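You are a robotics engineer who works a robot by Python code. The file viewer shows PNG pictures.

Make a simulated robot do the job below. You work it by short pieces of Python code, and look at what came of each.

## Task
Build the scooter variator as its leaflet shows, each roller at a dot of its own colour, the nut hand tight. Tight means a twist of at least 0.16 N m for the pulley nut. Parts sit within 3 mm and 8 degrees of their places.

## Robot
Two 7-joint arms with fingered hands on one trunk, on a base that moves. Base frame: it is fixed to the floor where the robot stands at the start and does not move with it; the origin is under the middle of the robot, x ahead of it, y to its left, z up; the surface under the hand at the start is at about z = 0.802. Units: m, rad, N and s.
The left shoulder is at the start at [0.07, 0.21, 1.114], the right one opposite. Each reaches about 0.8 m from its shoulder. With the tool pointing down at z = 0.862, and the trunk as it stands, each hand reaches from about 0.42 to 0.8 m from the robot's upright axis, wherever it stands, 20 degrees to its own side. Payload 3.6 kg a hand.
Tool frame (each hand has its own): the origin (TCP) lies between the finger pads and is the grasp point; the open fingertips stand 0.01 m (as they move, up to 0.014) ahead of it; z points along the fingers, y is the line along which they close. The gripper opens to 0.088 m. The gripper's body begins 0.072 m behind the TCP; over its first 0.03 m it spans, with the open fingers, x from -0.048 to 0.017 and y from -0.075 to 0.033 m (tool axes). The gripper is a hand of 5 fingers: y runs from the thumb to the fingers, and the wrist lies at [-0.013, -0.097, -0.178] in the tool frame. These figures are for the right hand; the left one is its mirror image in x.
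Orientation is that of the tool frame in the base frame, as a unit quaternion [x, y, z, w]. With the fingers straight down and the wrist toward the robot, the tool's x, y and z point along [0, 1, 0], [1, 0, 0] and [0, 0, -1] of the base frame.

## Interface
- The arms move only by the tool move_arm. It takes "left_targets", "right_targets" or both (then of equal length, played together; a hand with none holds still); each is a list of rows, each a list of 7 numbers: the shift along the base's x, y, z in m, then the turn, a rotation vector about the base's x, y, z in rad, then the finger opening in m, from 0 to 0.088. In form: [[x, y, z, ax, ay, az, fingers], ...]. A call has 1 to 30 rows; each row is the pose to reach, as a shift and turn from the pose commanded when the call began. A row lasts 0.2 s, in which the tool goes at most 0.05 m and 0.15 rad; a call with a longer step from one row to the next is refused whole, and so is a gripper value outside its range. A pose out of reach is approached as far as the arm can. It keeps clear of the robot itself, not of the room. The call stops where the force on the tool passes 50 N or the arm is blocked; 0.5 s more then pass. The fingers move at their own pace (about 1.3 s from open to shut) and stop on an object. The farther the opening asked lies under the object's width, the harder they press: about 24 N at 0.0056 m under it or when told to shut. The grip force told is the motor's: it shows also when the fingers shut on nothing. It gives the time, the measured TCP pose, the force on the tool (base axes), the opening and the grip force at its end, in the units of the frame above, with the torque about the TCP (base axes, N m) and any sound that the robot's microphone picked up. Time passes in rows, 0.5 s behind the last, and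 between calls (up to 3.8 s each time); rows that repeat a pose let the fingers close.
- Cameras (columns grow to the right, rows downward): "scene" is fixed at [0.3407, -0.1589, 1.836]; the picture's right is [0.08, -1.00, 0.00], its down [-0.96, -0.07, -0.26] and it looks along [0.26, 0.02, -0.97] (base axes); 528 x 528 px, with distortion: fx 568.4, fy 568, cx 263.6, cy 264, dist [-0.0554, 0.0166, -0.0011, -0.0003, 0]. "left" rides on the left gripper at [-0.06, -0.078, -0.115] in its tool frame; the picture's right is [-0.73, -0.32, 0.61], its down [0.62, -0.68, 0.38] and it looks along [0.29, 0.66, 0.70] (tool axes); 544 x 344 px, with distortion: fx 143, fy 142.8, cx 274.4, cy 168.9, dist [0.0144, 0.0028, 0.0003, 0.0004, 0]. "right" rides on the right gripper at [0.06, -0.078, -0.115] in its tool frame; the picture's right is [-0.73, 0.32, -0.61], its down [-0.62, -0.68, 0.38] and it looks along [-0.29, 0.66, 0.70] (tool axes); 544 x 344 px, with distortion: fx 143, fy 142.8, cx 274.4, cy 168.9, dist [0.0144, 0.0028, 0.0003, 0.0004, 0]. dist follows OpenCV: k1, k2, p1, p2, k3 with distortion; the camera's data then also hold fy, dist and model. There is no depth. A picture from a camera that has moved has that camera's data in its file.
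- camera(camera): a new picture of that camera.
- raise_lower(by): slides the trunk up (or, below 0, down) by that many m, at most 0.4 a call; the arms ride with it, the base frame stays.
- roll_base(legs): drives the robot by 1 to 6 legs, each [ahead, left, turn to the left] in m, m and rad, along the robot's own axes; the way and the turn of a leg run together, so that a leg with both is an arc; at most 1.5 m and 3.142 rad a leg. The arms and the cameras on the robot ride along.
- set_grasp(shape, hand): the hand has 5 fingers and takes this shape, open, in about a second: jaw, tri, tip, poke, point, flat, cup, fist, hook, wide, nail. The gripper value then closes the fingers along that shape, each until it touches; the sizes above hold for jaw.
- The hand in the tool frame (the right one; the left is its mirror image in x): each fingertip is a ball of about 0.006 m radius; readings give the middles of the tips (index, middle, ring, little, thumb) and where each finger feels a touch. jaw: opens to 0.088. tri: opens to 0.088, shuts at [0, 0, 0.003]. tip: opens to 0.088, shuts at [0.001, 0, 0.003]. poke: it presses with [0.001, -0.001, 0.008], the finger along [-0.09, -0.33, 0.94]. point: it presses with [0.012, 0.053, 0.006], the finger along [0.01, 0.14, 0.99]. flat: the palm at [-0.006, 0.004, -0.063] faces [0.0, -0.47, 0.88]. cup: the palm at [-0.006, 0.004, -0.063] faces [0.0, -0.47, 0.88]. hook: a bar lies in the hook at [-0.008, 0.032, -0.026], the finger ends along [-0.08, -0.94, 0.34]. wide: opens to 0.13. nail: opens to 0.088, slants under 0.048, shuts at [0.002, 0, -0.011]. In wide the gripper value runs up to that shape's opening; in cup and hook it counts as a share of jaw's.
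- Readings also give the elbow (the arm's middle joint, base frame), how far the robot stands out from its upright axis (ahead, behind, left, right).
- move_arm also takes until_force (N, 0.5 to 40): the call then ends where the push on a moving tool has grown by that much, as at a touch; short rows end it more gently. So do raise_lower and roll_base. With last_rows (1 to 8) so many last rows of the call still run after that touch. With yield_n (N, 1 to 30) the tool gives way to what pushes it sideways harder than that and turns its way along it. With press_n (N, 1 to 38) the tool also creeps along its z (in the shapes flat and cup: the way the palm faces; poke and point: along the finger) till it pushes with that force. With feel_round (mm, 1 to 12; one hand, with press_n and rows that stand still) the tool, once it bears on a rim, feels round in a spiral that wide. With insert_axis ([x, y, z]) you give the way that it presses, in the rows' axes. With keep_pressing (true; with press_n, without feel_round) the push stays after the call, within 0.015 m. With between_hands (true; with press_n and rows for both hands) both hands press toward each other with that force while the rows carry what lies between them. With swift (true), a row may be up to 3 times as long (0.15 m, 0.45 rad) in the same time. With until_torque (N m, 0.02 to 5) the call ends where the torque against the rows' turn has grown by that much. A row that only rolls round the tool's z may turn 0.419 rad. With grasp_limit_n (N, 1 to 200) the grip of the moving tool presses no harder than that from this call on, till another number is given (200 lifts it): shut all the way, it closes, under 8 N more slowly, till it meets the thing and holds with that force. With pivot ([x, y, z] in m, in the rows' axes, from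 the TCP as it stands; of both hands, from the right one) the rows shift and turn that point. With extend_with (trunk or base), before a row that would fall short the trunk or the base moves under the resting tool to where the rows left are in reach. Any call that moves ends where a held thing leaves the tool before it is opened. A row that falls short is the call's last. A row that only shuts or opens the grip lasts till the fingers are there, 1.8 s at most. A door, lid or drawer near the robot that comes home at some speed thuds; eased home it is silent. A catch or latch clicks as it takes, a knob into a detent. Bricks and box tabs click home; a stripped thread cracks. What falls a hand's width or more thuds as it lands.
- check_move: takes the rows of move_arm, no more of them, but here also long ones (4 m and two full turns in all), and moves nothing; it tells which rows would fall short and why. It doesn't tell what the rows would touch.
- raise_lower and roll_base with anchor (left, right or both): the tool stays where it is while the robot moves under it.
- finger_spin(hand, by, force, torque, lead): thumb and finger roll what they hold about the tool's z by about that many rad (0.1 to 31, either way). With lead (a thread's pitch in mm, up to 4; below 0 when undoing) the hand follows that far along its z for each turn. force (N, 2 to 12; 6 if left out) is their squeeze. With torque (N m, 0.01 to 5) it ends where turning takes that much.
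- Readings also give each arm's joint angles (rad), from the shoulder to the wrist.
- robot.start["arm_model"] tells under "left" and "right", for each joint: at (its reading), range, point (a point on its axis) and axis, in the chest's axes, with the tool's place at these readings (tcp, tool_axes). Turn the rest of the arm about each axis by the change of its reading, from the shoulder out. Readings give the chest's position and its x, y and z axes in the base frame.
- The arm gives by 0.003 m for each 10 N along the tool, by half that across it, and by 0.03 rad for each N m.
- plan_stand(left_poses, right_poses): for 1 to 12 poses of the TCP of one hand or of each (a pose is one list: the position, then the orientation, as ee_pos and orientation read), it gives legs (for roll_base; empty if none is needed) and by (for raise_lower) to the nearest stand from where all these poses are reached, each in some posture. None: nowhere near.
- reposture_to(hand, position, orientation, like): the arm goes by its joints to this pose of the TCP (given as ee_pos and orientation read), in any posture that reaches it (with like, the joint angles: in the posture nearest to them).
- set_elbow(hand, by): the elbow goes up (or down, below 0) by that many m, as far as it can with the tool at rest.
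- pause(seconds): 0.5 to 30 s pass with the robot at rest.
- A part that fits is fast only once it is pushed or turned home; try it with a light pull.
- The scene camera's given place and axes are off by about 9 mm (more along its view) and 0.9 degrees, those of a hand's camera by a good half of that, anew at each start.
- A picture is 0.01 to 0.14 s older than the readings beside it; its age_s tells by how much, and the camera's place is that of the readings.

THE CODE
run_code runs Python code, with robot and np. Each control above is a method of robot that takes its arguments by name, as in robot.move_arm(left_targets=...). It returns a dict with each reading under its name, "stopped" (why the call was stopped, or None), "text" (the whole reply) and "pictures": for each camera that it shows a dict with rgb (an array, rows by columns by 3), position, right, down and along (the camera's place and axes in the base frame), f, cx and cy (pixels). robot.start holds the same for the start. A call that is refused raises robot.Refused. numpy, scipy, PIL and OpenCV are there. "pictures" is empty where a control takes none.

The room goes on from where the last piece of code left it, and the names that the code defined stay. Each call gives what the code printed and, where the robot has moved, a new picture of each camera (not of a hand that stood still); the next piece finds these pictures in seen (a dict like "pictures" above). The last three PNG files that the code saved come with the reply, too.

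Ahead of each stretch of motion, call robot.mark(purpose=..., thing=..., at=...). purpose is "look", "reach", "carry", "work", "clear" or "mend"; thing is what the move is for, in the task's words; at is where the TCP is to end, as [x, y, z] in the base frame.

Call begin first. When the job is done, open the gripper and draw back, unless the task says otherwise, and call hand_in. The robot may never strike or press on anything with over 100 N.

Request:
begin()

```text
The code runs in /workdir/runs/start0.
time: 0.0
left_ee_pos: [0.5236, 0.0714, 1.1257]
left_orientation: [0.707, 0.707, 0.0, -0.001]
left_force: [-0.4, 0.2, -0.7]
left_ft_torque: [-0.01, -0.02, 0.01]
left_finger_gap: 0.0877
left_finger_force: 0.0
left_shape: jaw
left_fingertips: [[-0.0051, 0.0486, 0.0024], [0.0087, 0.0506, 0.0032], [0.0229, 0.0495, -0.0008], [0.0362, 0.0483, -0.0166], [0.001, -0.0501, 0.0013]]
left_joint angles: [2.187, 0.55, -1.723, 1.778, 1.51, -1.412, 1.234]
left_elbow: [0.2987, 0.3491, 1.271]
right_ee_pos: [0.4345, -0.3661, 1.0787]
right_orientation: [0.707, 0.707, -0.001, -0.001]
right_force: [-0.4, 0.5, 0.0]
right_ft_torque: [-0.02, -0.04, 0.0]
right_finger_gap: 0.0875
right_finger_force: 0.1
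right_shape: jaw
right_fingertips: [[0.0046, 0.0492, 0.0024], [-0.0091, 0.0496, 0.0033], [-0.0241, 0.05, -0.0006], [-0.0357, 0.0481, -0.0165], [-0.0002, -0.0502, 0.0011]]
right_joint angles: [0.258, 1.93, 0.026, 2.11, 1.681, -1.079, 0.588]
right_elbow: [0.071, -0.4991, 1.227]
trunk travel left (down, up): [-0.65, 0.29]
robot x, y, heading: [0.0012, 0.0016, 0.001]
stands out: [0.588, 0.267, 0.41, 0.574]
chest position: [0.0025, -0.0007, 1.1155]
chest axes: [[1.0, 0.0, -0.0022], [0.0, 1.0, 0.001], [0.0022, -0.001, 1.0]]
at 0 s; pictures: scene, right, left
```

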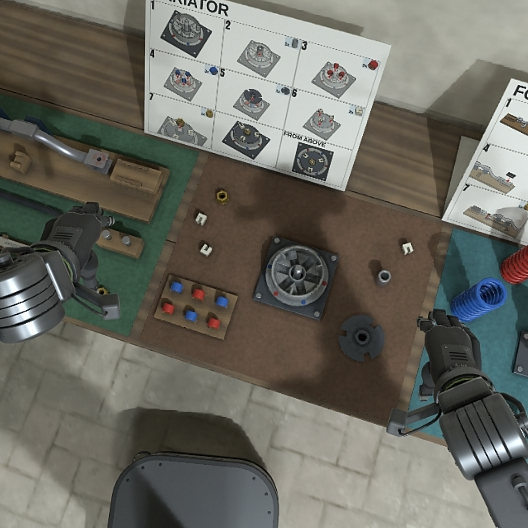

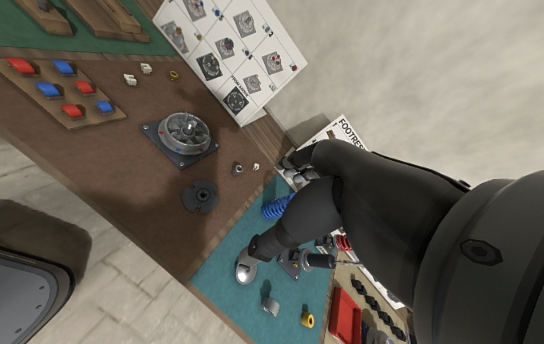

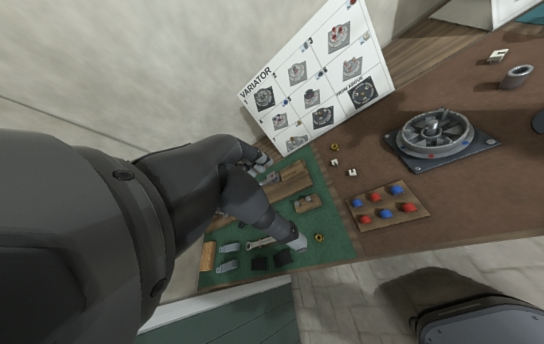

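```python
import cv2, json
from PIL import Image
print(robot.start.keys())
P=robot.start['pictures']
for k,v in P.items():
    print(k,{a:(b if a!='rgb' else b.shape) for a,b in v.items()})
def crop(img,x0,y0,x1,y1,s,name):
    im=Image.fromarray(np.asarray(img,dtype=np.uint8)).crop((x0,y0,x1,y1))
    im=im.resize((int((x1-x0)*s),int((y1-y0)*s)),Image.LANCZOS); im.save(name); return im
crop(P['scene']['rgb'],135,0,400,200,5,'a.png')
crop(P['scene']['rgb'],145,175,425,375,5,'b.png')
print(json.dumps(robot.start['arm_model'],default=lambda o:o.tolist()))
```

```text
dict_keys(['stopped', 'text', 'time', 'left_ee_pos', 'left_orientation', 'left_force', 'left_ft_torque', 'left_finger_gap', 'left_finger_force', 'left_shape', 'left_fingertips', 'left_joint angles', 'left_elbow', 'right_ee_pos', 'right_orientation', 'right_force', 'right_ft_torque', 'right_finger_gap', 'right_finger_force', 'right_shape', 'right_fingertips', 'right_joint angles', 'right_elbow', 'trunk travel left (down, up)', 'robot x, y, heading', 'stands out', 'chest position', 'chest axes', 'pictures', 'arm_model'])
scene {'position': array([ 0.3407, -0.1589,  1.836 ]), 'right': array([ 0.0754, -0.9972,  0.    ]), 'down': array([-0.9632, -0.0729, -0.2587]), 'along': array([ 0.258 ,  0.0195, -0.966 ]), 'f': 568.4, 'cx': 263.6, 'cy': 264.0, 'fy': 568.0, 'dist': array([-0.0554,  0.0166, -0.0011, -0.0003,  0.    ]), 'model': 'radial', 'age_s': 0.116, 'rgb': (528, 528, 3)}
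right {'position': array([ 0.3572, -0.3065,  1.1938]), 'right': array([ 0.3235, -0.7263,  0.6066]), 'down': array([-0.6813, -0.6236, -0.3833]), 'along': array([ 0.6567, -0.2893, -0.6966]), 'f': 143.0, 'cx': 274.4, 'cy': 168.9, 'fy': 142.8, 'dist': array([0.0144, 0.0028, 0.0003, 0.0004, 0.    ]), 'model': 'radial', 'age_s': 0.032, 'rgb': (344, 544, 3)}
left {'position': array([0.4448, 0.0117, 1.2426]), 'right': array([-0.3222, -0.7264, -0.607 ]), 'down': array([-0.6828,  0.6225, -0.3825]), 'along': array([ 0.6557,  0.2912, -0.6966]), 'f': 143.0, 'cx': 274.4, 'cy': 168.9, 'fy': 142.8, 'dist': array([0.0144, 0.0028, 0.0003, 0.0004, 0.    ]), 'model': 'radial', 'age_s': 0.033, 'rgb': (344, 544, 3)}
{"left": {"at": [2.18637, 0.55048, -1.72351, 1.77779, 1.50954, -1.41162, 1.23482], "range": [[-1.15192, 2.96706], [-0.40143, 2.56563], [-2.56563, 2.56563], [0.03491, 2.51327], [-2.86234, 2.86234], [-1.41372, 1.41372], [-3.00197, 3.00197]], "point": [[0.0676, 0.1435, 0.0002], [0.0676, 0.2114, 0.0001], [0.1315, 0.2596, 0.0455], [0.2955, 0.3475, 0.1565], [0.3515, 0.2705, 0.1782], [0.422, 0.086, 0.1923], [0.4552, 0.086, 0.1485]], "axis": [[0.0, -1.0, 0.001], [-0.5792, 0.0008, 0.8152], [-0.6948, -0.5236, -0.4931], [0.5076, 0.1288, -0.8519], [-0.3558, 0.9318, -0.0712], [-0.7521, -0.3307, -0.57], [-0.6041, 0.0003, 0.7969]], "slides": [false, false, false, false, false, false, false], "tcp": [0.5194, 0.0733, 0.0148], "tool_axes": [[-0.0007, 1.0, -0.0009], [1.0, 0.0007, 0.0028], [0.0028, -0.0009, -1.0]]}, "right": {"at": [0.25866, 1.93016, 0.02653, 2.1108, 1.67988, -1.07931, 0.58887], "range": [[-1.15192, 2.96706], [-0.40143, 2.56563], [-2.56563, 2.56563], [0.03491, 2.51327], [-2.86234, 2.86234], [-1.41372, 1.41372], [-3.00197, 3.00197]], "point": [[0.0676, -0.1412, 0.0004], [0.0676, -0.2092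, 0.0005], [0.0592, -0.2953, 0.0319], [0.0677, -0.496, 0.1132], [0.1608, -0.4736, 0.1321], [0.333, -0.3767, 0.1453], [0.3662, -0.3768, 0.1015]], "axis": [[0.0, -1.0, 0.001], [-0.9662, -0.0003, -0.2579], [-0.0907, -0.9358, 0.3407], [-0.267, 0.3524, 0.897], [0.8695, 0.4893, 0.0666], [0.4421, -0.8314, 0.3368], [0.6044, -0.0013, -0.7967]], "slides": [false, false, false, false, false, false, false], "tcp": [0.4305, -0.3644, -0.0322], "tool_axes": [[0.0005, 1.0, -0.0013], [1.0, -0.0005, 0.0033], [0.0033, -0.0013, -1.0]]}}
at 0 s; pictures: a.png, b.png
```

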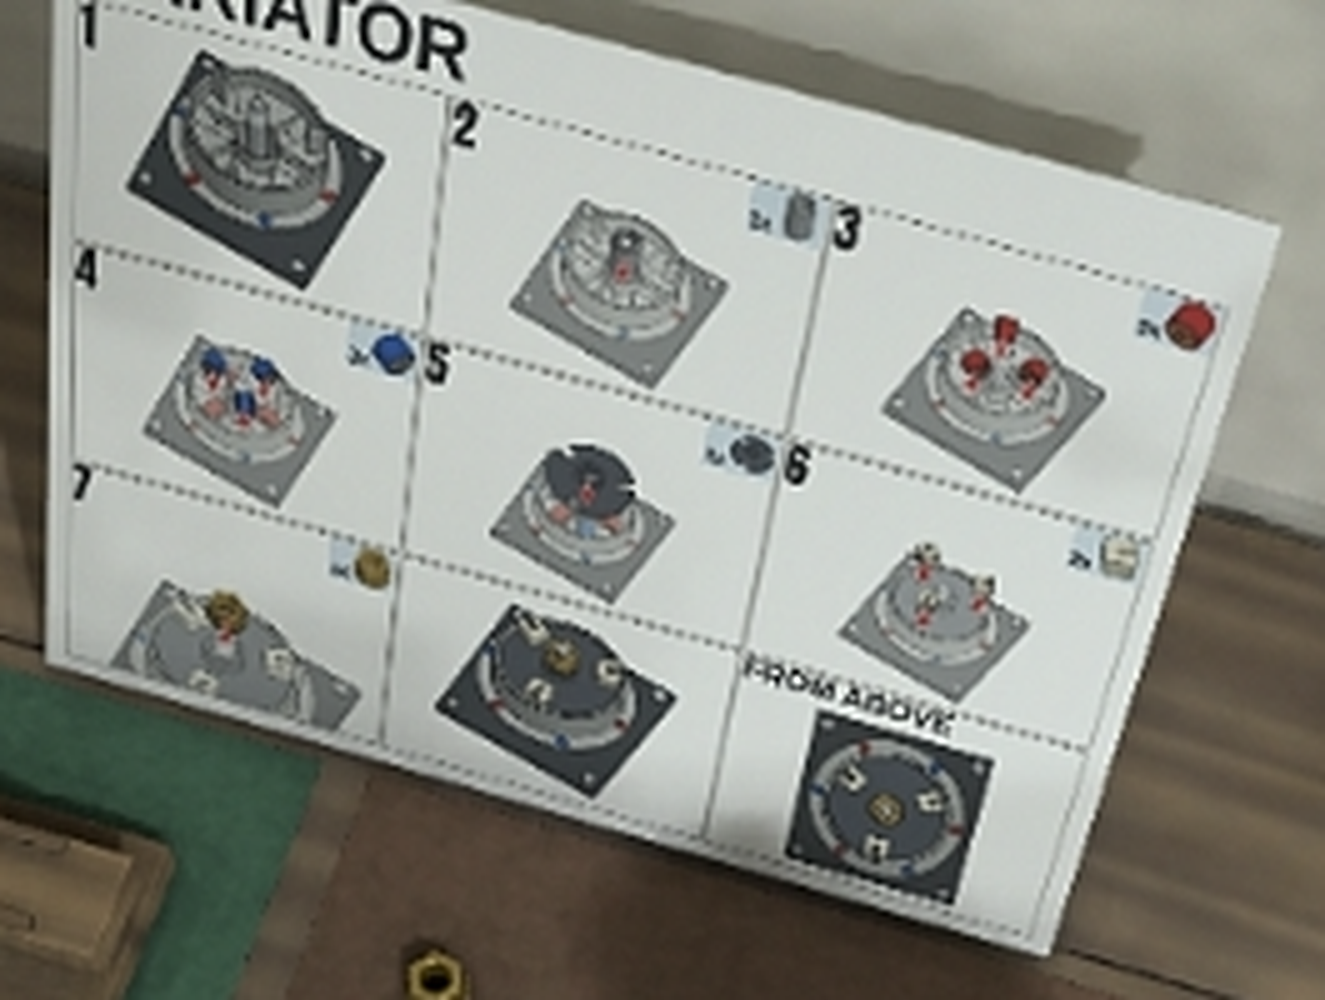

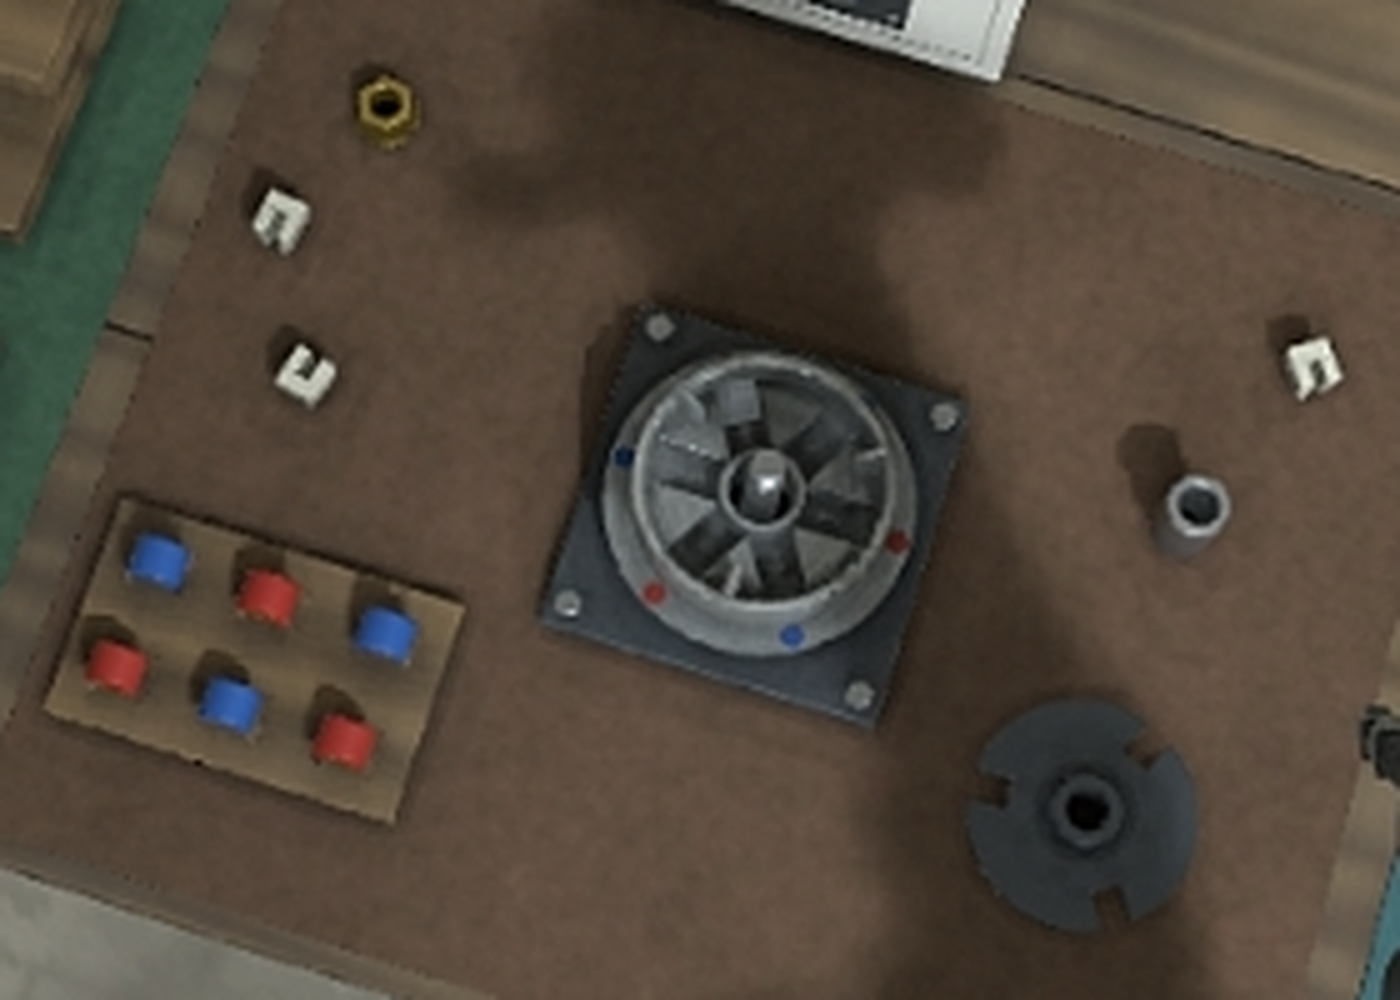

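```python
def grab(cam,n=8):
    ims=[];last=None
    for i in range(n):
        r=robot.camera(camera=cam)
        p=r['pictures'][cam]; ims.append(p['rgb'].astype(np.float32)); last=p
    q=dict(last); q['rgb']=np.clip(np.mean(ims,0)+0.5,0,255).astype(np.uint8); q['f32']=np.mean(ims,0)
    q['std']=float(np.mean(np.std(ims,0)))
    return q
S0=grab('scene',12); L0=grab('left',12); R0=grab('right',12)
print(S0['std'],L0['std'],R0['std'])
def crop(img,x0,y0,x1,y1,s,name,gamma=1.0,interp=cv2.INTER_CUBIC):
    a=np.asarray(img,dtype=np.float32)[y0:y1,x0:x1]
    a=cv2.resize(a,None,fx=s,fy=s,interpolation=interp)
    a=255*(np.clip(a,0,255)/255)**gamma
    im=Image.fromarray(a.astype(np.uint8)); 
    if name: im.save(name)
    return im
crop(S0['f32'],245,225,350,330,11,'a.png',0.7)
crop(L0['f32'],320,30,544,240,6,'b.png',0.8)
crop(R0['f32'],0,0,310,230,5,'c.png',0.8)
```

```text
0.715804934501648 3.4027862548828125 4.2574310302734375
at 0 s; pictures: a.png, b.png, c.png
```

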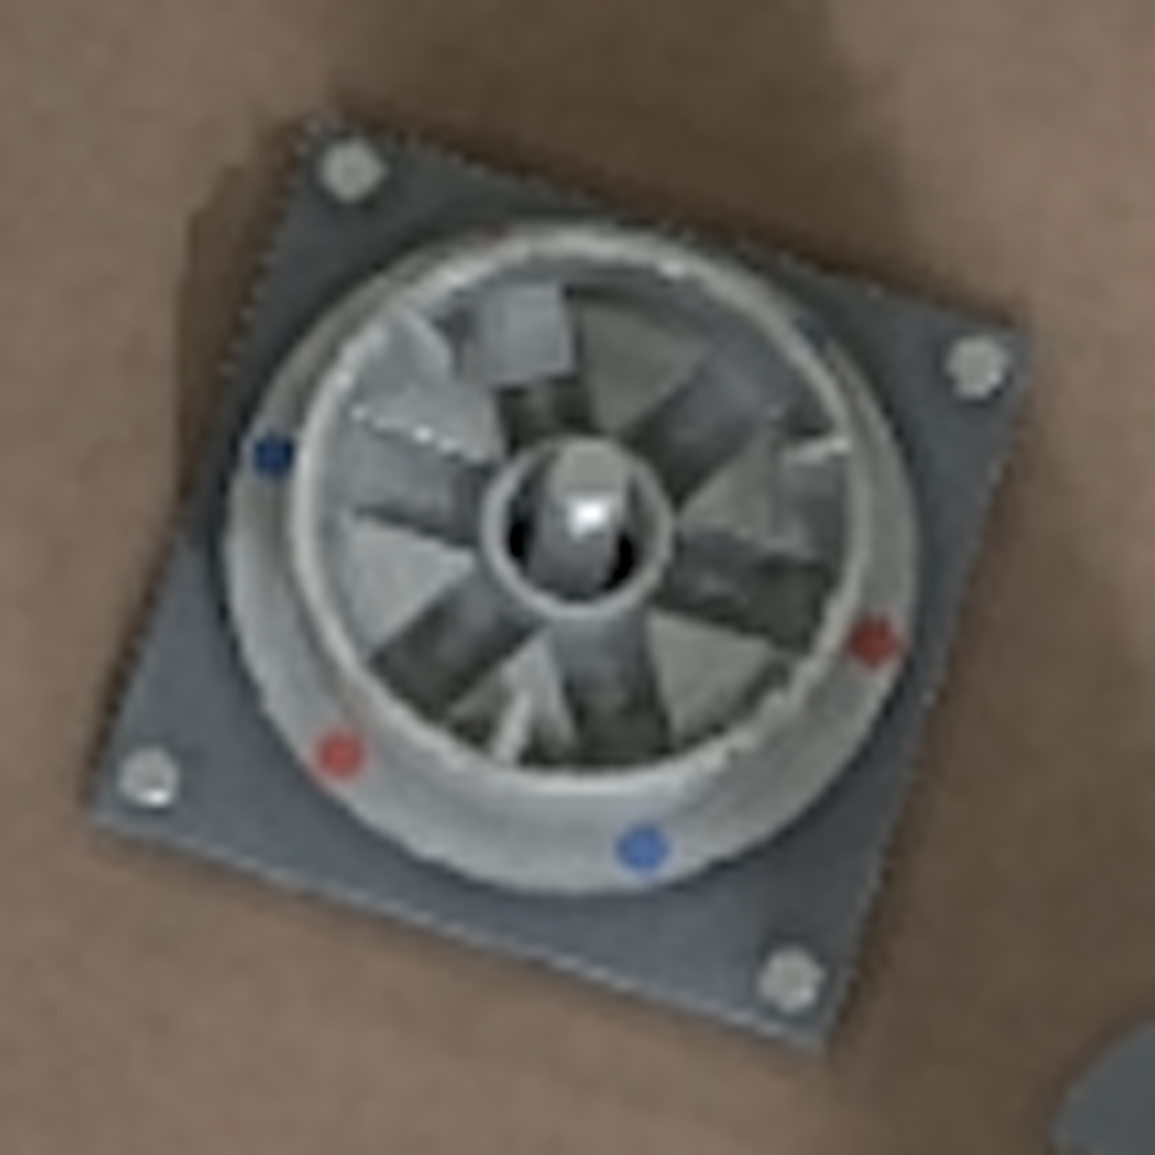

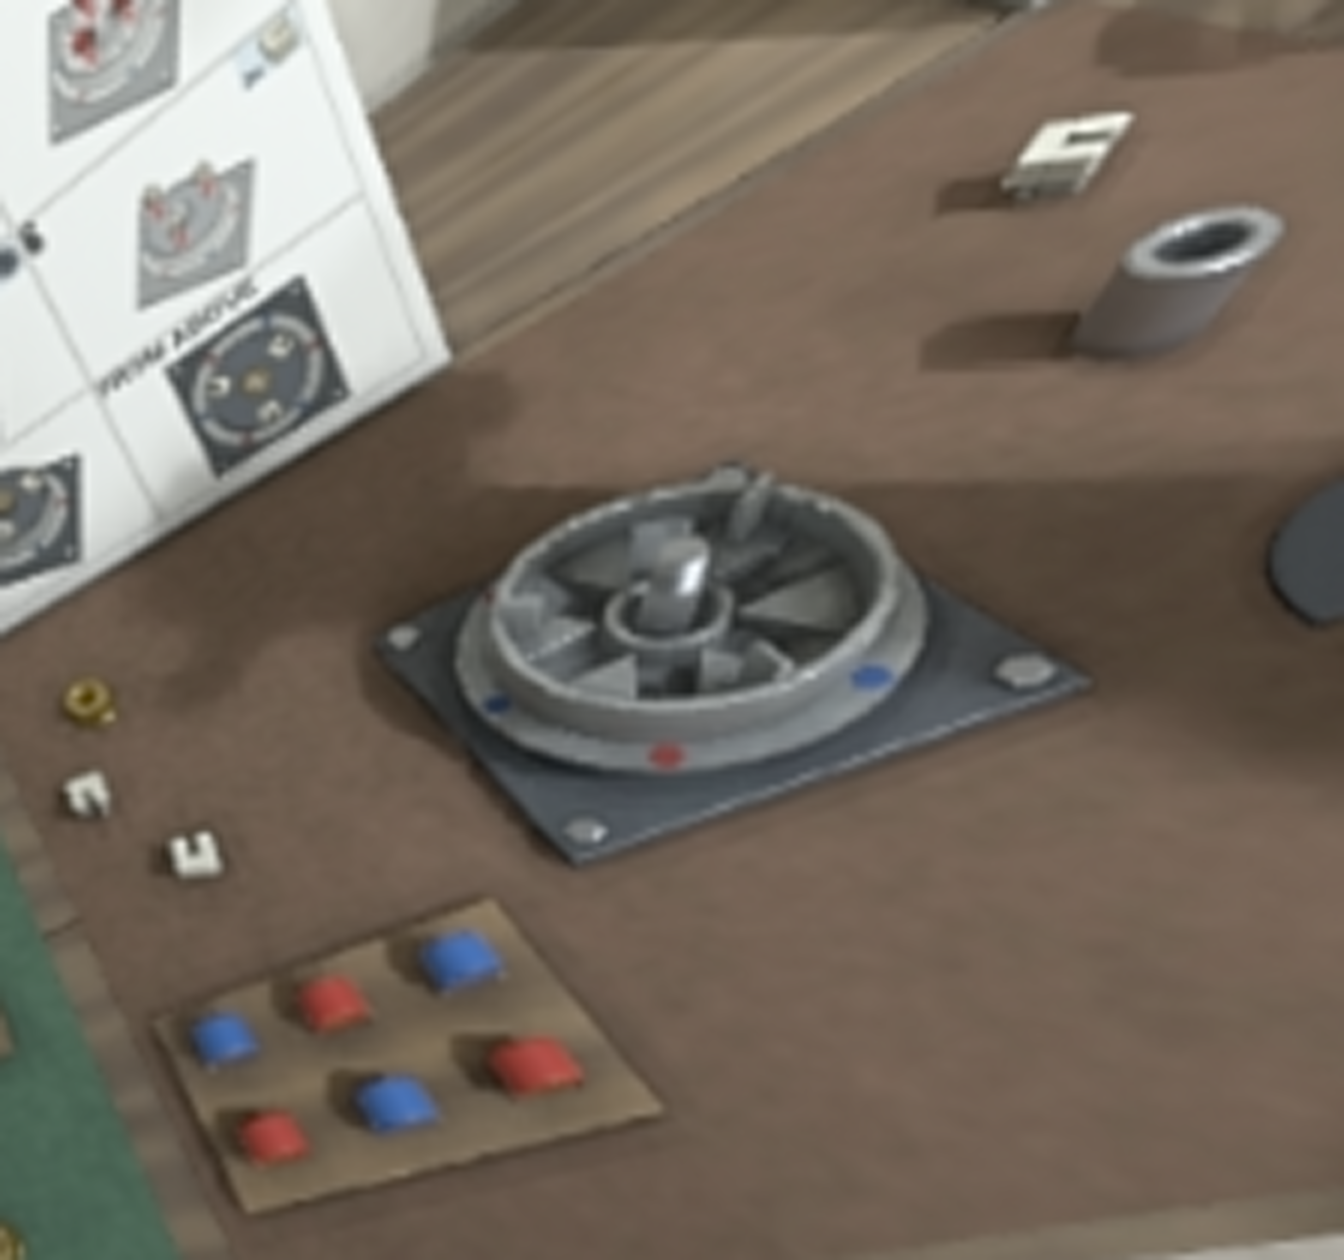

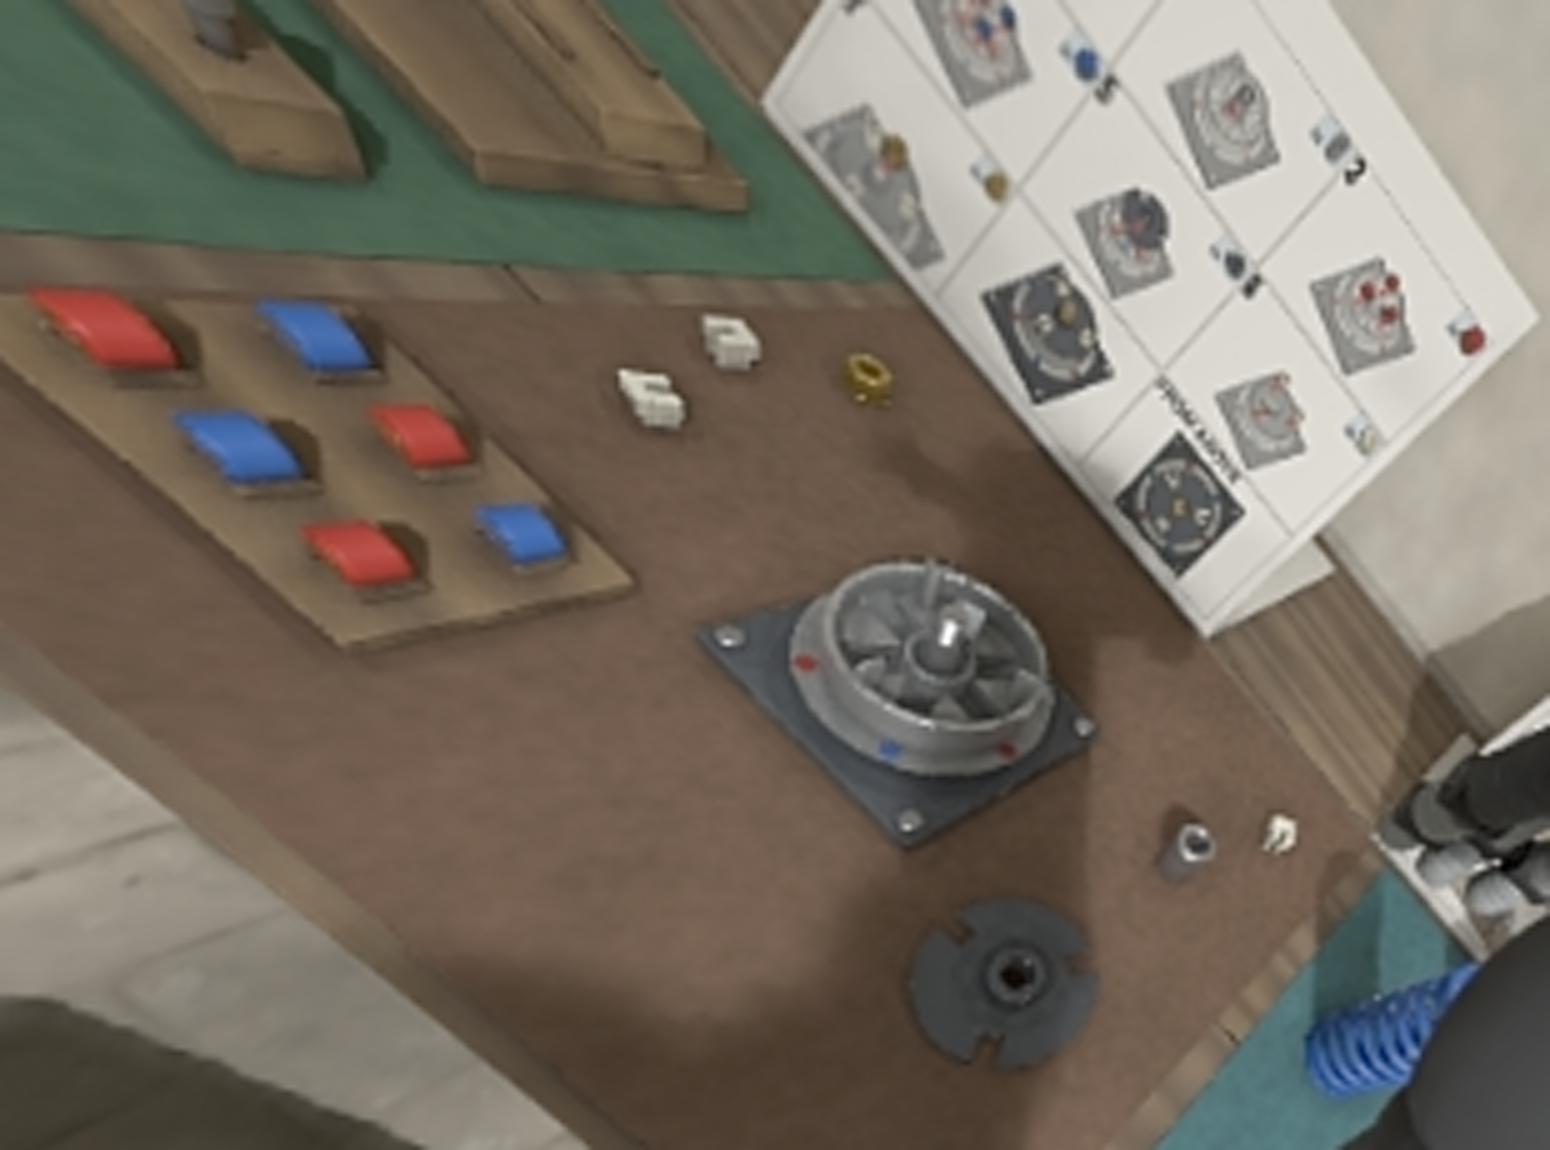

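```python
from scipy.spatial.transform import Rotation as Rot
from scipy.optimize import least_squares
def Kof(p): return np.array([[p['f'],0,p['cx']],[0,p['fy'],p['cy']],[0,0,1.]])
def Rof(p):
    R=np.array([p['right'],p['down'],p['along']],float).T
    u,s,vt=np.linalg.svd(R); return u@vt
def proj(p,X):
    X=np.atleast_2d(np.asarray(X,float)); R=Rof(p); Xc=(X-p['position'])@R
    x=Xc[:,0]/Xc[:,2]; y=Xc[:,1]/Xc[:,2]; k1,k2,p1,p2,k3=p['dist']
    r2=x*x+y*y; d=1+k1*r2+k2*r2*r2+k3*r2**3
    xd=x*d+2*p1*x*y+p2*(r2+2*x*x); yd=y*d+p1*(r2+2*y*y)+2*p2*x*y
    return np.stack([p['f']*xd+p['cx'],p['fy']*yd+p['cy']],1)
def ray(p,uv):
    uv=np.atleast_2d(np.asarray(uv,float))
    n=cv2.undistortPointsIter(uv.reshape(-1,1,2),Kof(p),np.asarray(p['dist'],float),None,None,(cv2.TERM_CRITERIA_COUNT|cv2.TERM_CRITERIA_EPS,60,1e-10)).reshape(-1,2)
    d=np.c_[n,np.ones(len(n))]@Rof(p).T
    return d/np.linalg.norm(d,axis=1,keepdims=True)
def onz(p,uv,z):
    d=ray(p,uv); t=(z-p['position'][2])/d[:,2]; return p['position']+d*t[:,None]
def tri(obs):
    A=np.zeros((3,3));b=np.zeros(3)
    for p,uv in obs:
        d=ray(p,uv)[0]; M=np.eye(3)-np.outer(d,d); A+=M; b+=M@p['position']
    X=np.linalg.solve(A,b); return X,[np.round(proj(p,X)[0]-np.array(uv),2) for p,uv in obs]
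np.set_printoptions(precision=4,suppress=True,linewidth=160)
src=np.float32([[146.5,-14],[390.5,45.3],[344.5,190.5],[144.3,132.5]])
W,H=1800,1400
src=np.float32([[146.3,-12],[390.5,45.3],[344.5,190.5],[144.3,132.5]])
M=cv2.getPerspectiveTransform(src,np.float32([[0,0],[W,0],[W,H],[0,H]]))
im=cv2.warpPerspective(S0['f32'],M,(W,H),flags=cv2.INTER_CUBIC)
im=np.clip(im,0,255).astype(np.uint8)
Image.fromarray(im).save('a.png')
crop(S0['f32'],215,105,345,190,12,'b.png',0.9)
crop(S0['f32'],295,50,385,145,14,'c.png',0.9)
```

```text
at 0 s; pictures: a.png, b.png, c.png
```

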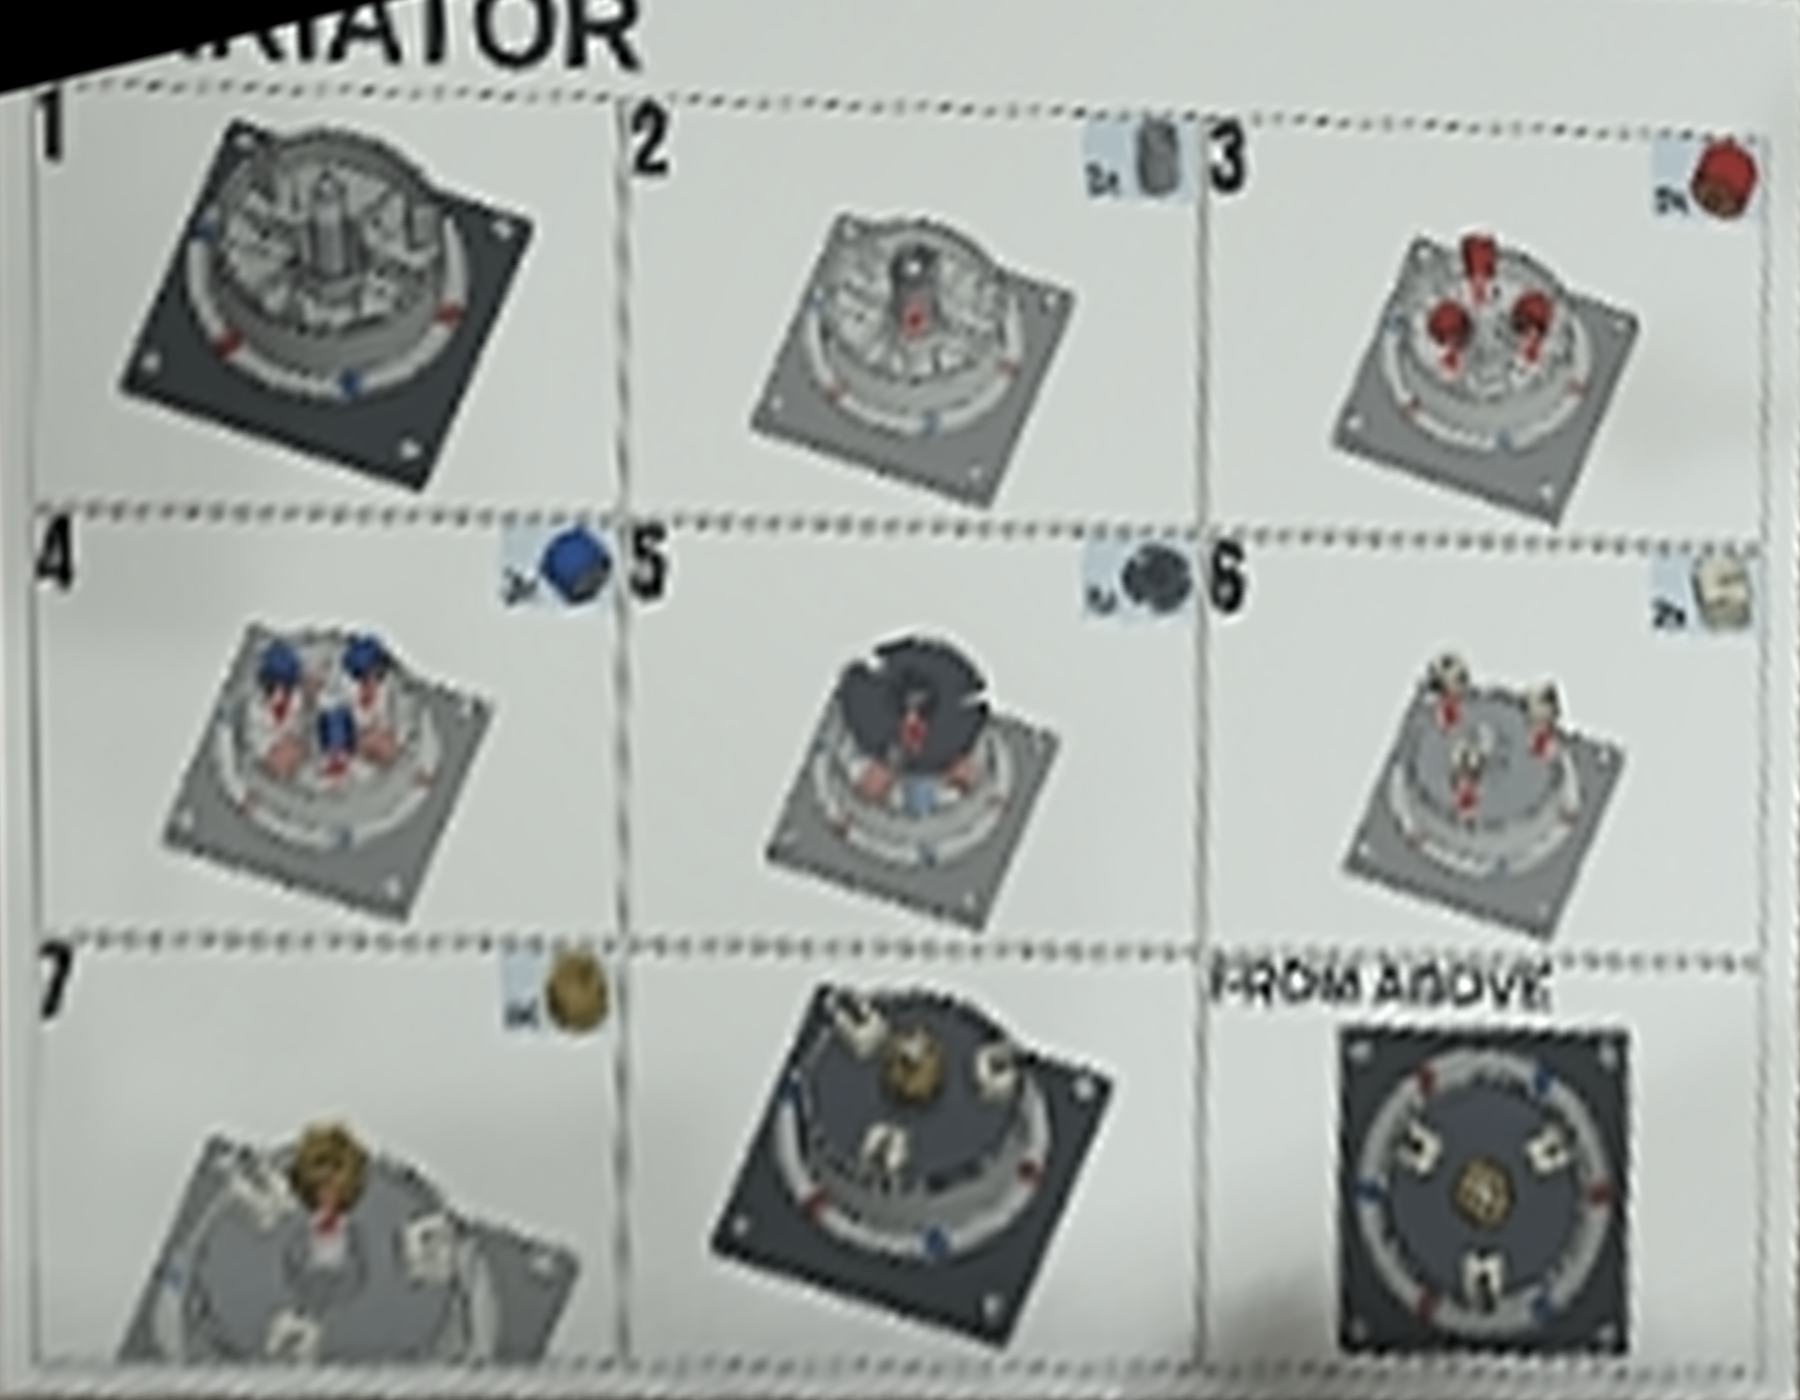

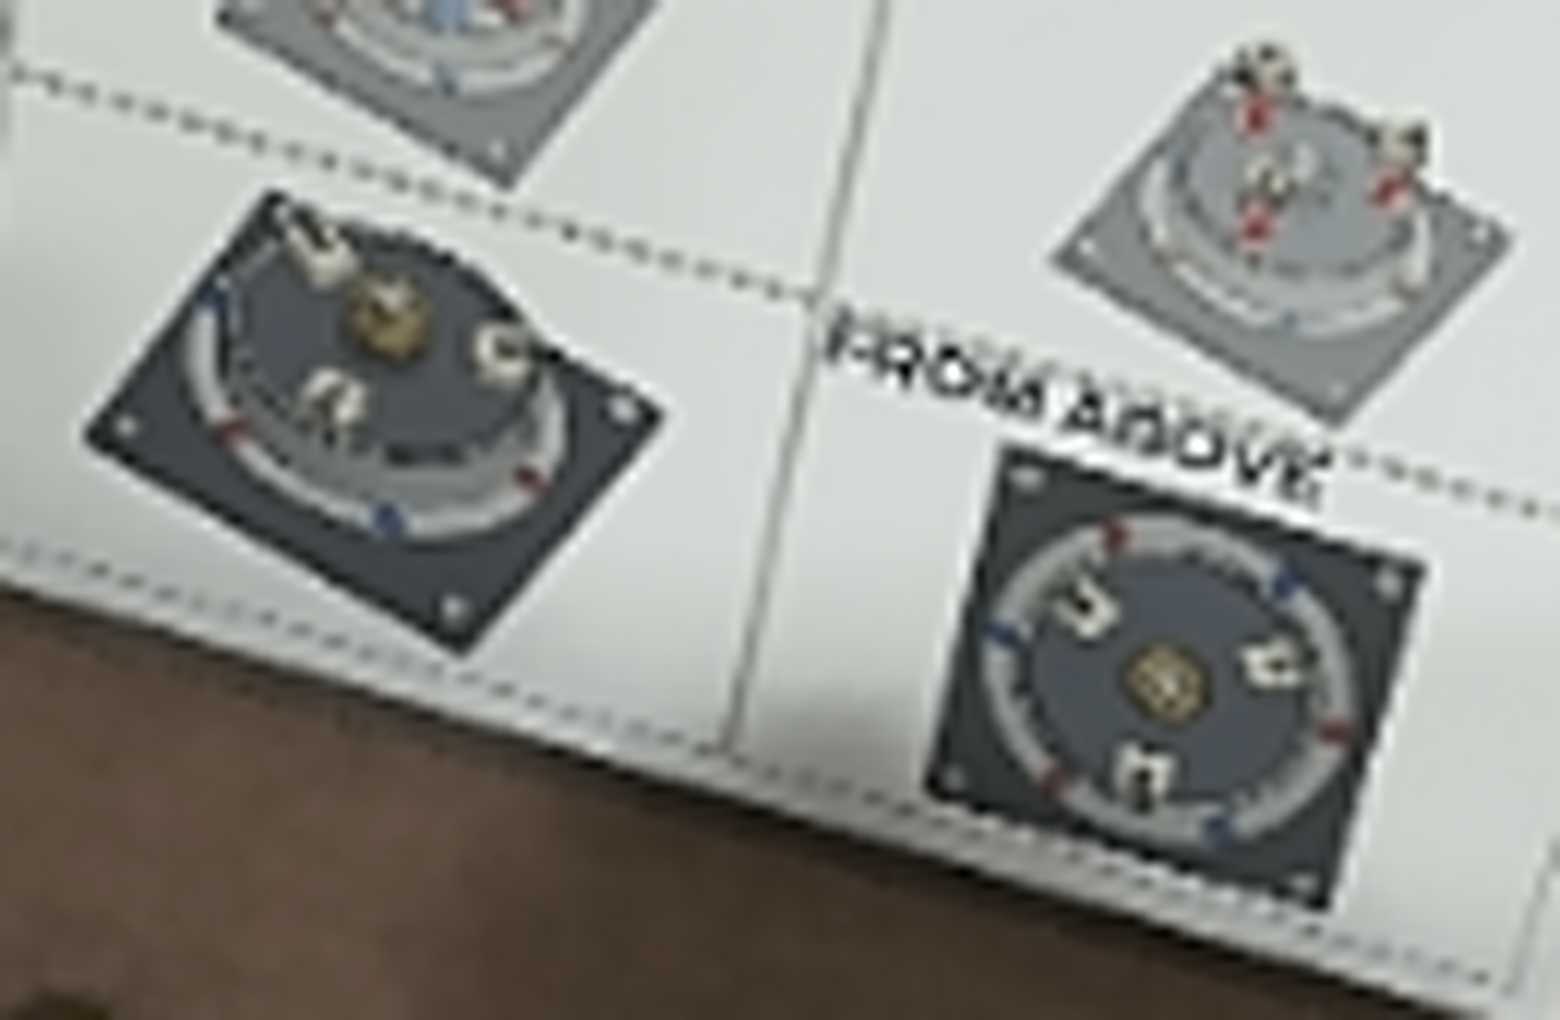

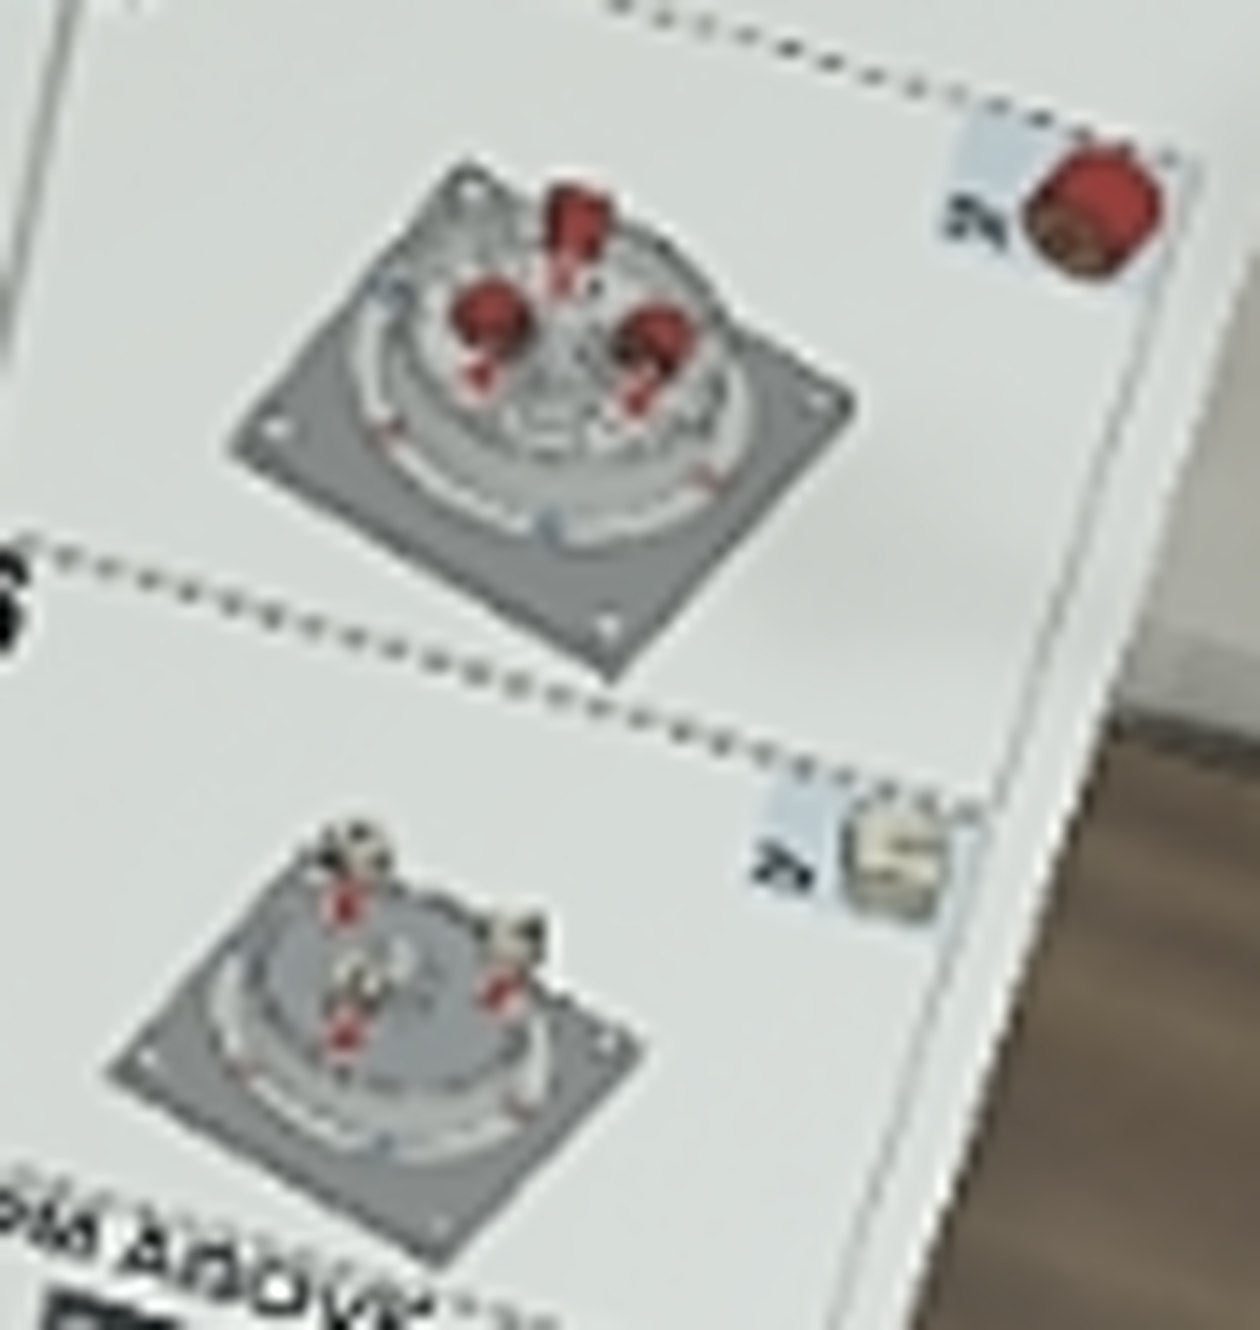

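```python
def un(x0,y0,s): return lambda X,Y:(x0+(X+0.5)/s-0.5,y0+(Y+0.5)/s-0.5)
s=un(245,225,11); s2=un(145,175,5); l=un(320,30,6); r=un(0,0,5); sa=un(135,0,5)
obs0={
'bTL':dict(S0=s(352,168),L0=l(403,636)),
'bTR':dict(S0=s(976,367),R0=r(1084,727)),
'bBL':dict(S0=s(149,776),L0=l(586,830),R0=r(729,636)),
'bBR':dict(S0=s(790,978),L0=l(1026,668),R0=r(909,821)),
'dL':dict(S0=s(272,455),L0=l(497,704)),
'dFL':dict(S0=s(340,755),L0=l(666,755),R0=r(806,662)),
'dF':dict(S0=s(644,849),L0=l(871,678),R0=r(890,749)),
'dR':dict(S0=s(873,644),R0=r(1008,750)),
'sleeve':dict(S0=s2(1198,503),L0=l(1204,241),R0=r(1195,842)),
'nut':dict(S0=s2(385,103),L0=l(88,695),R0=r(868,371)),
'hub':dict(S0=s2(1087,810),R0=r(1016,975)),
'tTR':dict(S0=s2(466,606),L0=l(490,897),R0=r(634,578)),
'tBR':dict(S0=s2(393,822),L0=l(664,1110),R0=r(343,644)),
'tBL':dict(S0=s2(45,709),L0=l(249,1213)),
'tTL':dict(S0=s2(124,497),L0=l(152,1020)),
'lfBR':dict(S0=sa(1047,954),L0=l(451,358),R0=r(1208,636)),
'lfBL':dict(S0=sa(47,663),R0=r(763,101)),
'lfTR':dict(S0=sa(1279,227),R0=r(1540,317)),
'pBR':dict(S0=s(822,1045),L0=l(1092,680),R0=r(905,845)),
'pBL':dict(S0=s(88,815),L0=l(578,862),R0=r(697,630)),
'r00':dict(S0=s2(158,562),L0=l(224,1038),R0=r(315,337)),
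'r01':dict(S0=s2(268,597),L0=l(333,1002),R0=r(420,436)),
'r02':dict(S0=s2(386,633),L0=l(460,960),R0=r(522,534)),
'r10':dict(S0=s2(117,668),L0=l(274,1137),R0=r(103,327)),
'r11':dict(S0=s2(230,705),L0=l(396,1102),R0=r(240,446)),
'r12':dict(S0=s2(344,742),L0=l(535,1065),R0=r(360,552)),
}
V={'S0':S0,'L0':L0,'R0':R0}
for k,o in obs0.items():
    X,res=tri([(V[c],uv) for c,uv in o.items()]); print(k,X,res)
```

```text
bTL [ 0.6678 -0.1573  0.808 ] [array([-0.75, -1.78]), array([1.57, 0.37])]
bTR [ 0.6315 -0.2633  0.8203] [array([-1.79,  0.85]), array([1.31, 0.26])]
bBL [ 0.5529 -0.129   0.8174] [array([-2.07,  0.02]), array([2.47, 1.59]), array([ 3.55, -0.4 ])]
bBR [ 0.5294 -0.2379  0.8132] [array([-1.74, -0.89]), array([4.03, 2.16]), array([ 2.75, -0.56])]
dL [ 0.6116 -0.1481  0.8225] [array([-0.44, -1.65]), array([1.52, 0.55])]
dFL [ 0.5574 -0.1599  0.8296] [array([-2.27, -0.61]), array([2.95, 1.48]), array([ 2.98, -0.19])]
dF [ 0.5464 -0.2109  0.8274] [array([-2.21, -0.91]), array([3.42, 1.45]), array([ 2.54, -0.12])]
dR [ 0.5782 -0.2472  0.8363] [array([-1.61,  1.03]), array([1.48, 0.12])]
sleeve [ 0.6066 -0.3547  0.8342] [array([-2.37, -1.7 ]), array([3.66, 0.99]), array([1.58, 0.24])]
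nut [ 0.7377 -0.0429  0.8254] [array([-3.03,  0.84]), array([1.19, 0.64]), array([2.9 , 0.07])]
hub [ 0.4892 -0.3222  0.8207] [array([-1.3 ,  0.72]), array([ 1.21, -0.  ])]
tTR [ 0.5493 -0.0913  0.8175] [array([-2.49, -0.31]), array([2.84, 1.6 ]), array([ 4.  , -0.19])]
tBR [ 0.4681 -0.0731  0.8137] [array([-1.76,  0.2 ]), array([3.43, 2.58]), array([ 6.52, -0.7 ])]
tBL [0.5041 0.0582 0.7931] [array([ 0.16, -0.51]), array([0.22, 0.41])]
tTL [0.5855 0.0378 0.8052] [array([-0.7 , -1.18]), array([0.98, 0.36])]
lfBR [ 0.7775 -0.2768  0.8066] [array([-3.08, -1.26]), array([1.71, 0.03]), array([1.09, 0.44])]
lfBL [0.8566 0.1218 0.8232] [array([-2.51,  2.47]), array([2.94, 1.  ])]
lfTR [ 0.9145 -0.3103  1.0704] [array([-3.21,  0.4 ]), array([1.31, 0.93])]
pBR [ 0.5194 -0.2442  0.809 ] [array([-1.74, -0.95]), array([4.11, 2.  ]), array([ 2.56, -0.44])]
pBL [ 0.5462 -0.1195  0.8152] [array([-1.97, -0.1 ]), array([2.27, 1.29]), array([ 3.12, -0.22])]
r00 [0.5524 0.0191 0.8295] [array([-1.6 ,  0.94]), array([1.67, 1.9 ]), array([ 6.62, -0.13])]
r01 [ 0.5433 -0.0218  0.8284] [array([-1.68,  0.66]), array([1.94, 1.88]), array([ 5.65, -0.33])]
r02 [ 0.5342 -0.0649  0.8257] [array([-1.95,  0.45]), array([2.34, 1.83]), array([ 5.01, -0.42])]
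r10 [0.5121 0.0289 0.8308] [array([-1.45,  1.01]), array([1.91, 2.29]), array([9.07, 0.1 ])]
r11 [ 0.503  -0.0128  0.8285] [array([-1.42,  0.56]), array([2.33, 2.47]), array([ 7.47, -0.35])]
r12 [ 0.4936 -0.0546  0.827 ] [array([-1.49,  0.24]), array([2.74, 2.42]), array([ 6.12, -0.54])]
at 0 s; pictures: none, as the robot has not moved
```

```python
rr=robot.camera(camera='left'); print(rr.keys()); print(rr['text'])
print(L0['position'],P['left']['position'],rr['pictures']['left']['position'])
print(repr(robot.start['left_ee_pos']),repr(robot.start['left_orientation']),repr(robot.start['right_ee_pos']),repr(robot.start['right_orientation']))
for h in ['left','right']:
    Rt=Rot.from_quat(robot.start[h+'_orientation']).as_matrix()
    print(h,Rt.T@(P[h]['position']-np.array(robot.start[h+'_ee_pos'])));print(Rt.T@Rof(P[h]))
import inspect
print([m for m in dir(robot) if not m.startswith('_')])
```

```text
dict_keys(['stopped', 'text', 'taken', 'pictures'])
taken
[0.4448 0.0117 1.2426] [0.4448 0.0117 1.2426] [0.4448 0.0117 1.2426]
[0.5236, 0.0714, 1.1257] [0.707, 0.707, 0.0, -0.001] [0.4345, -0.3661, 1.0787] [0.707, 0.707, -0.001, -0.001]
left [-0.0595 -0.079  -0.1169]
[[-0.7273  0.6219  0.2902]
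 [-0.3214 -0.6823  0.6567]
 [ 0.6064  0.3843  0.6961]]
right [ 0.0596 -0.0776 -0.1149]
[[-0.7262 -0.6236 -0.2893]
 [ 0.3218 -0.6802  0.6586]
 [-0.6075  0.3852  0.6947]]
['Refused', 'start']
at 0 s; pictures: none, as the robot has not moved
```

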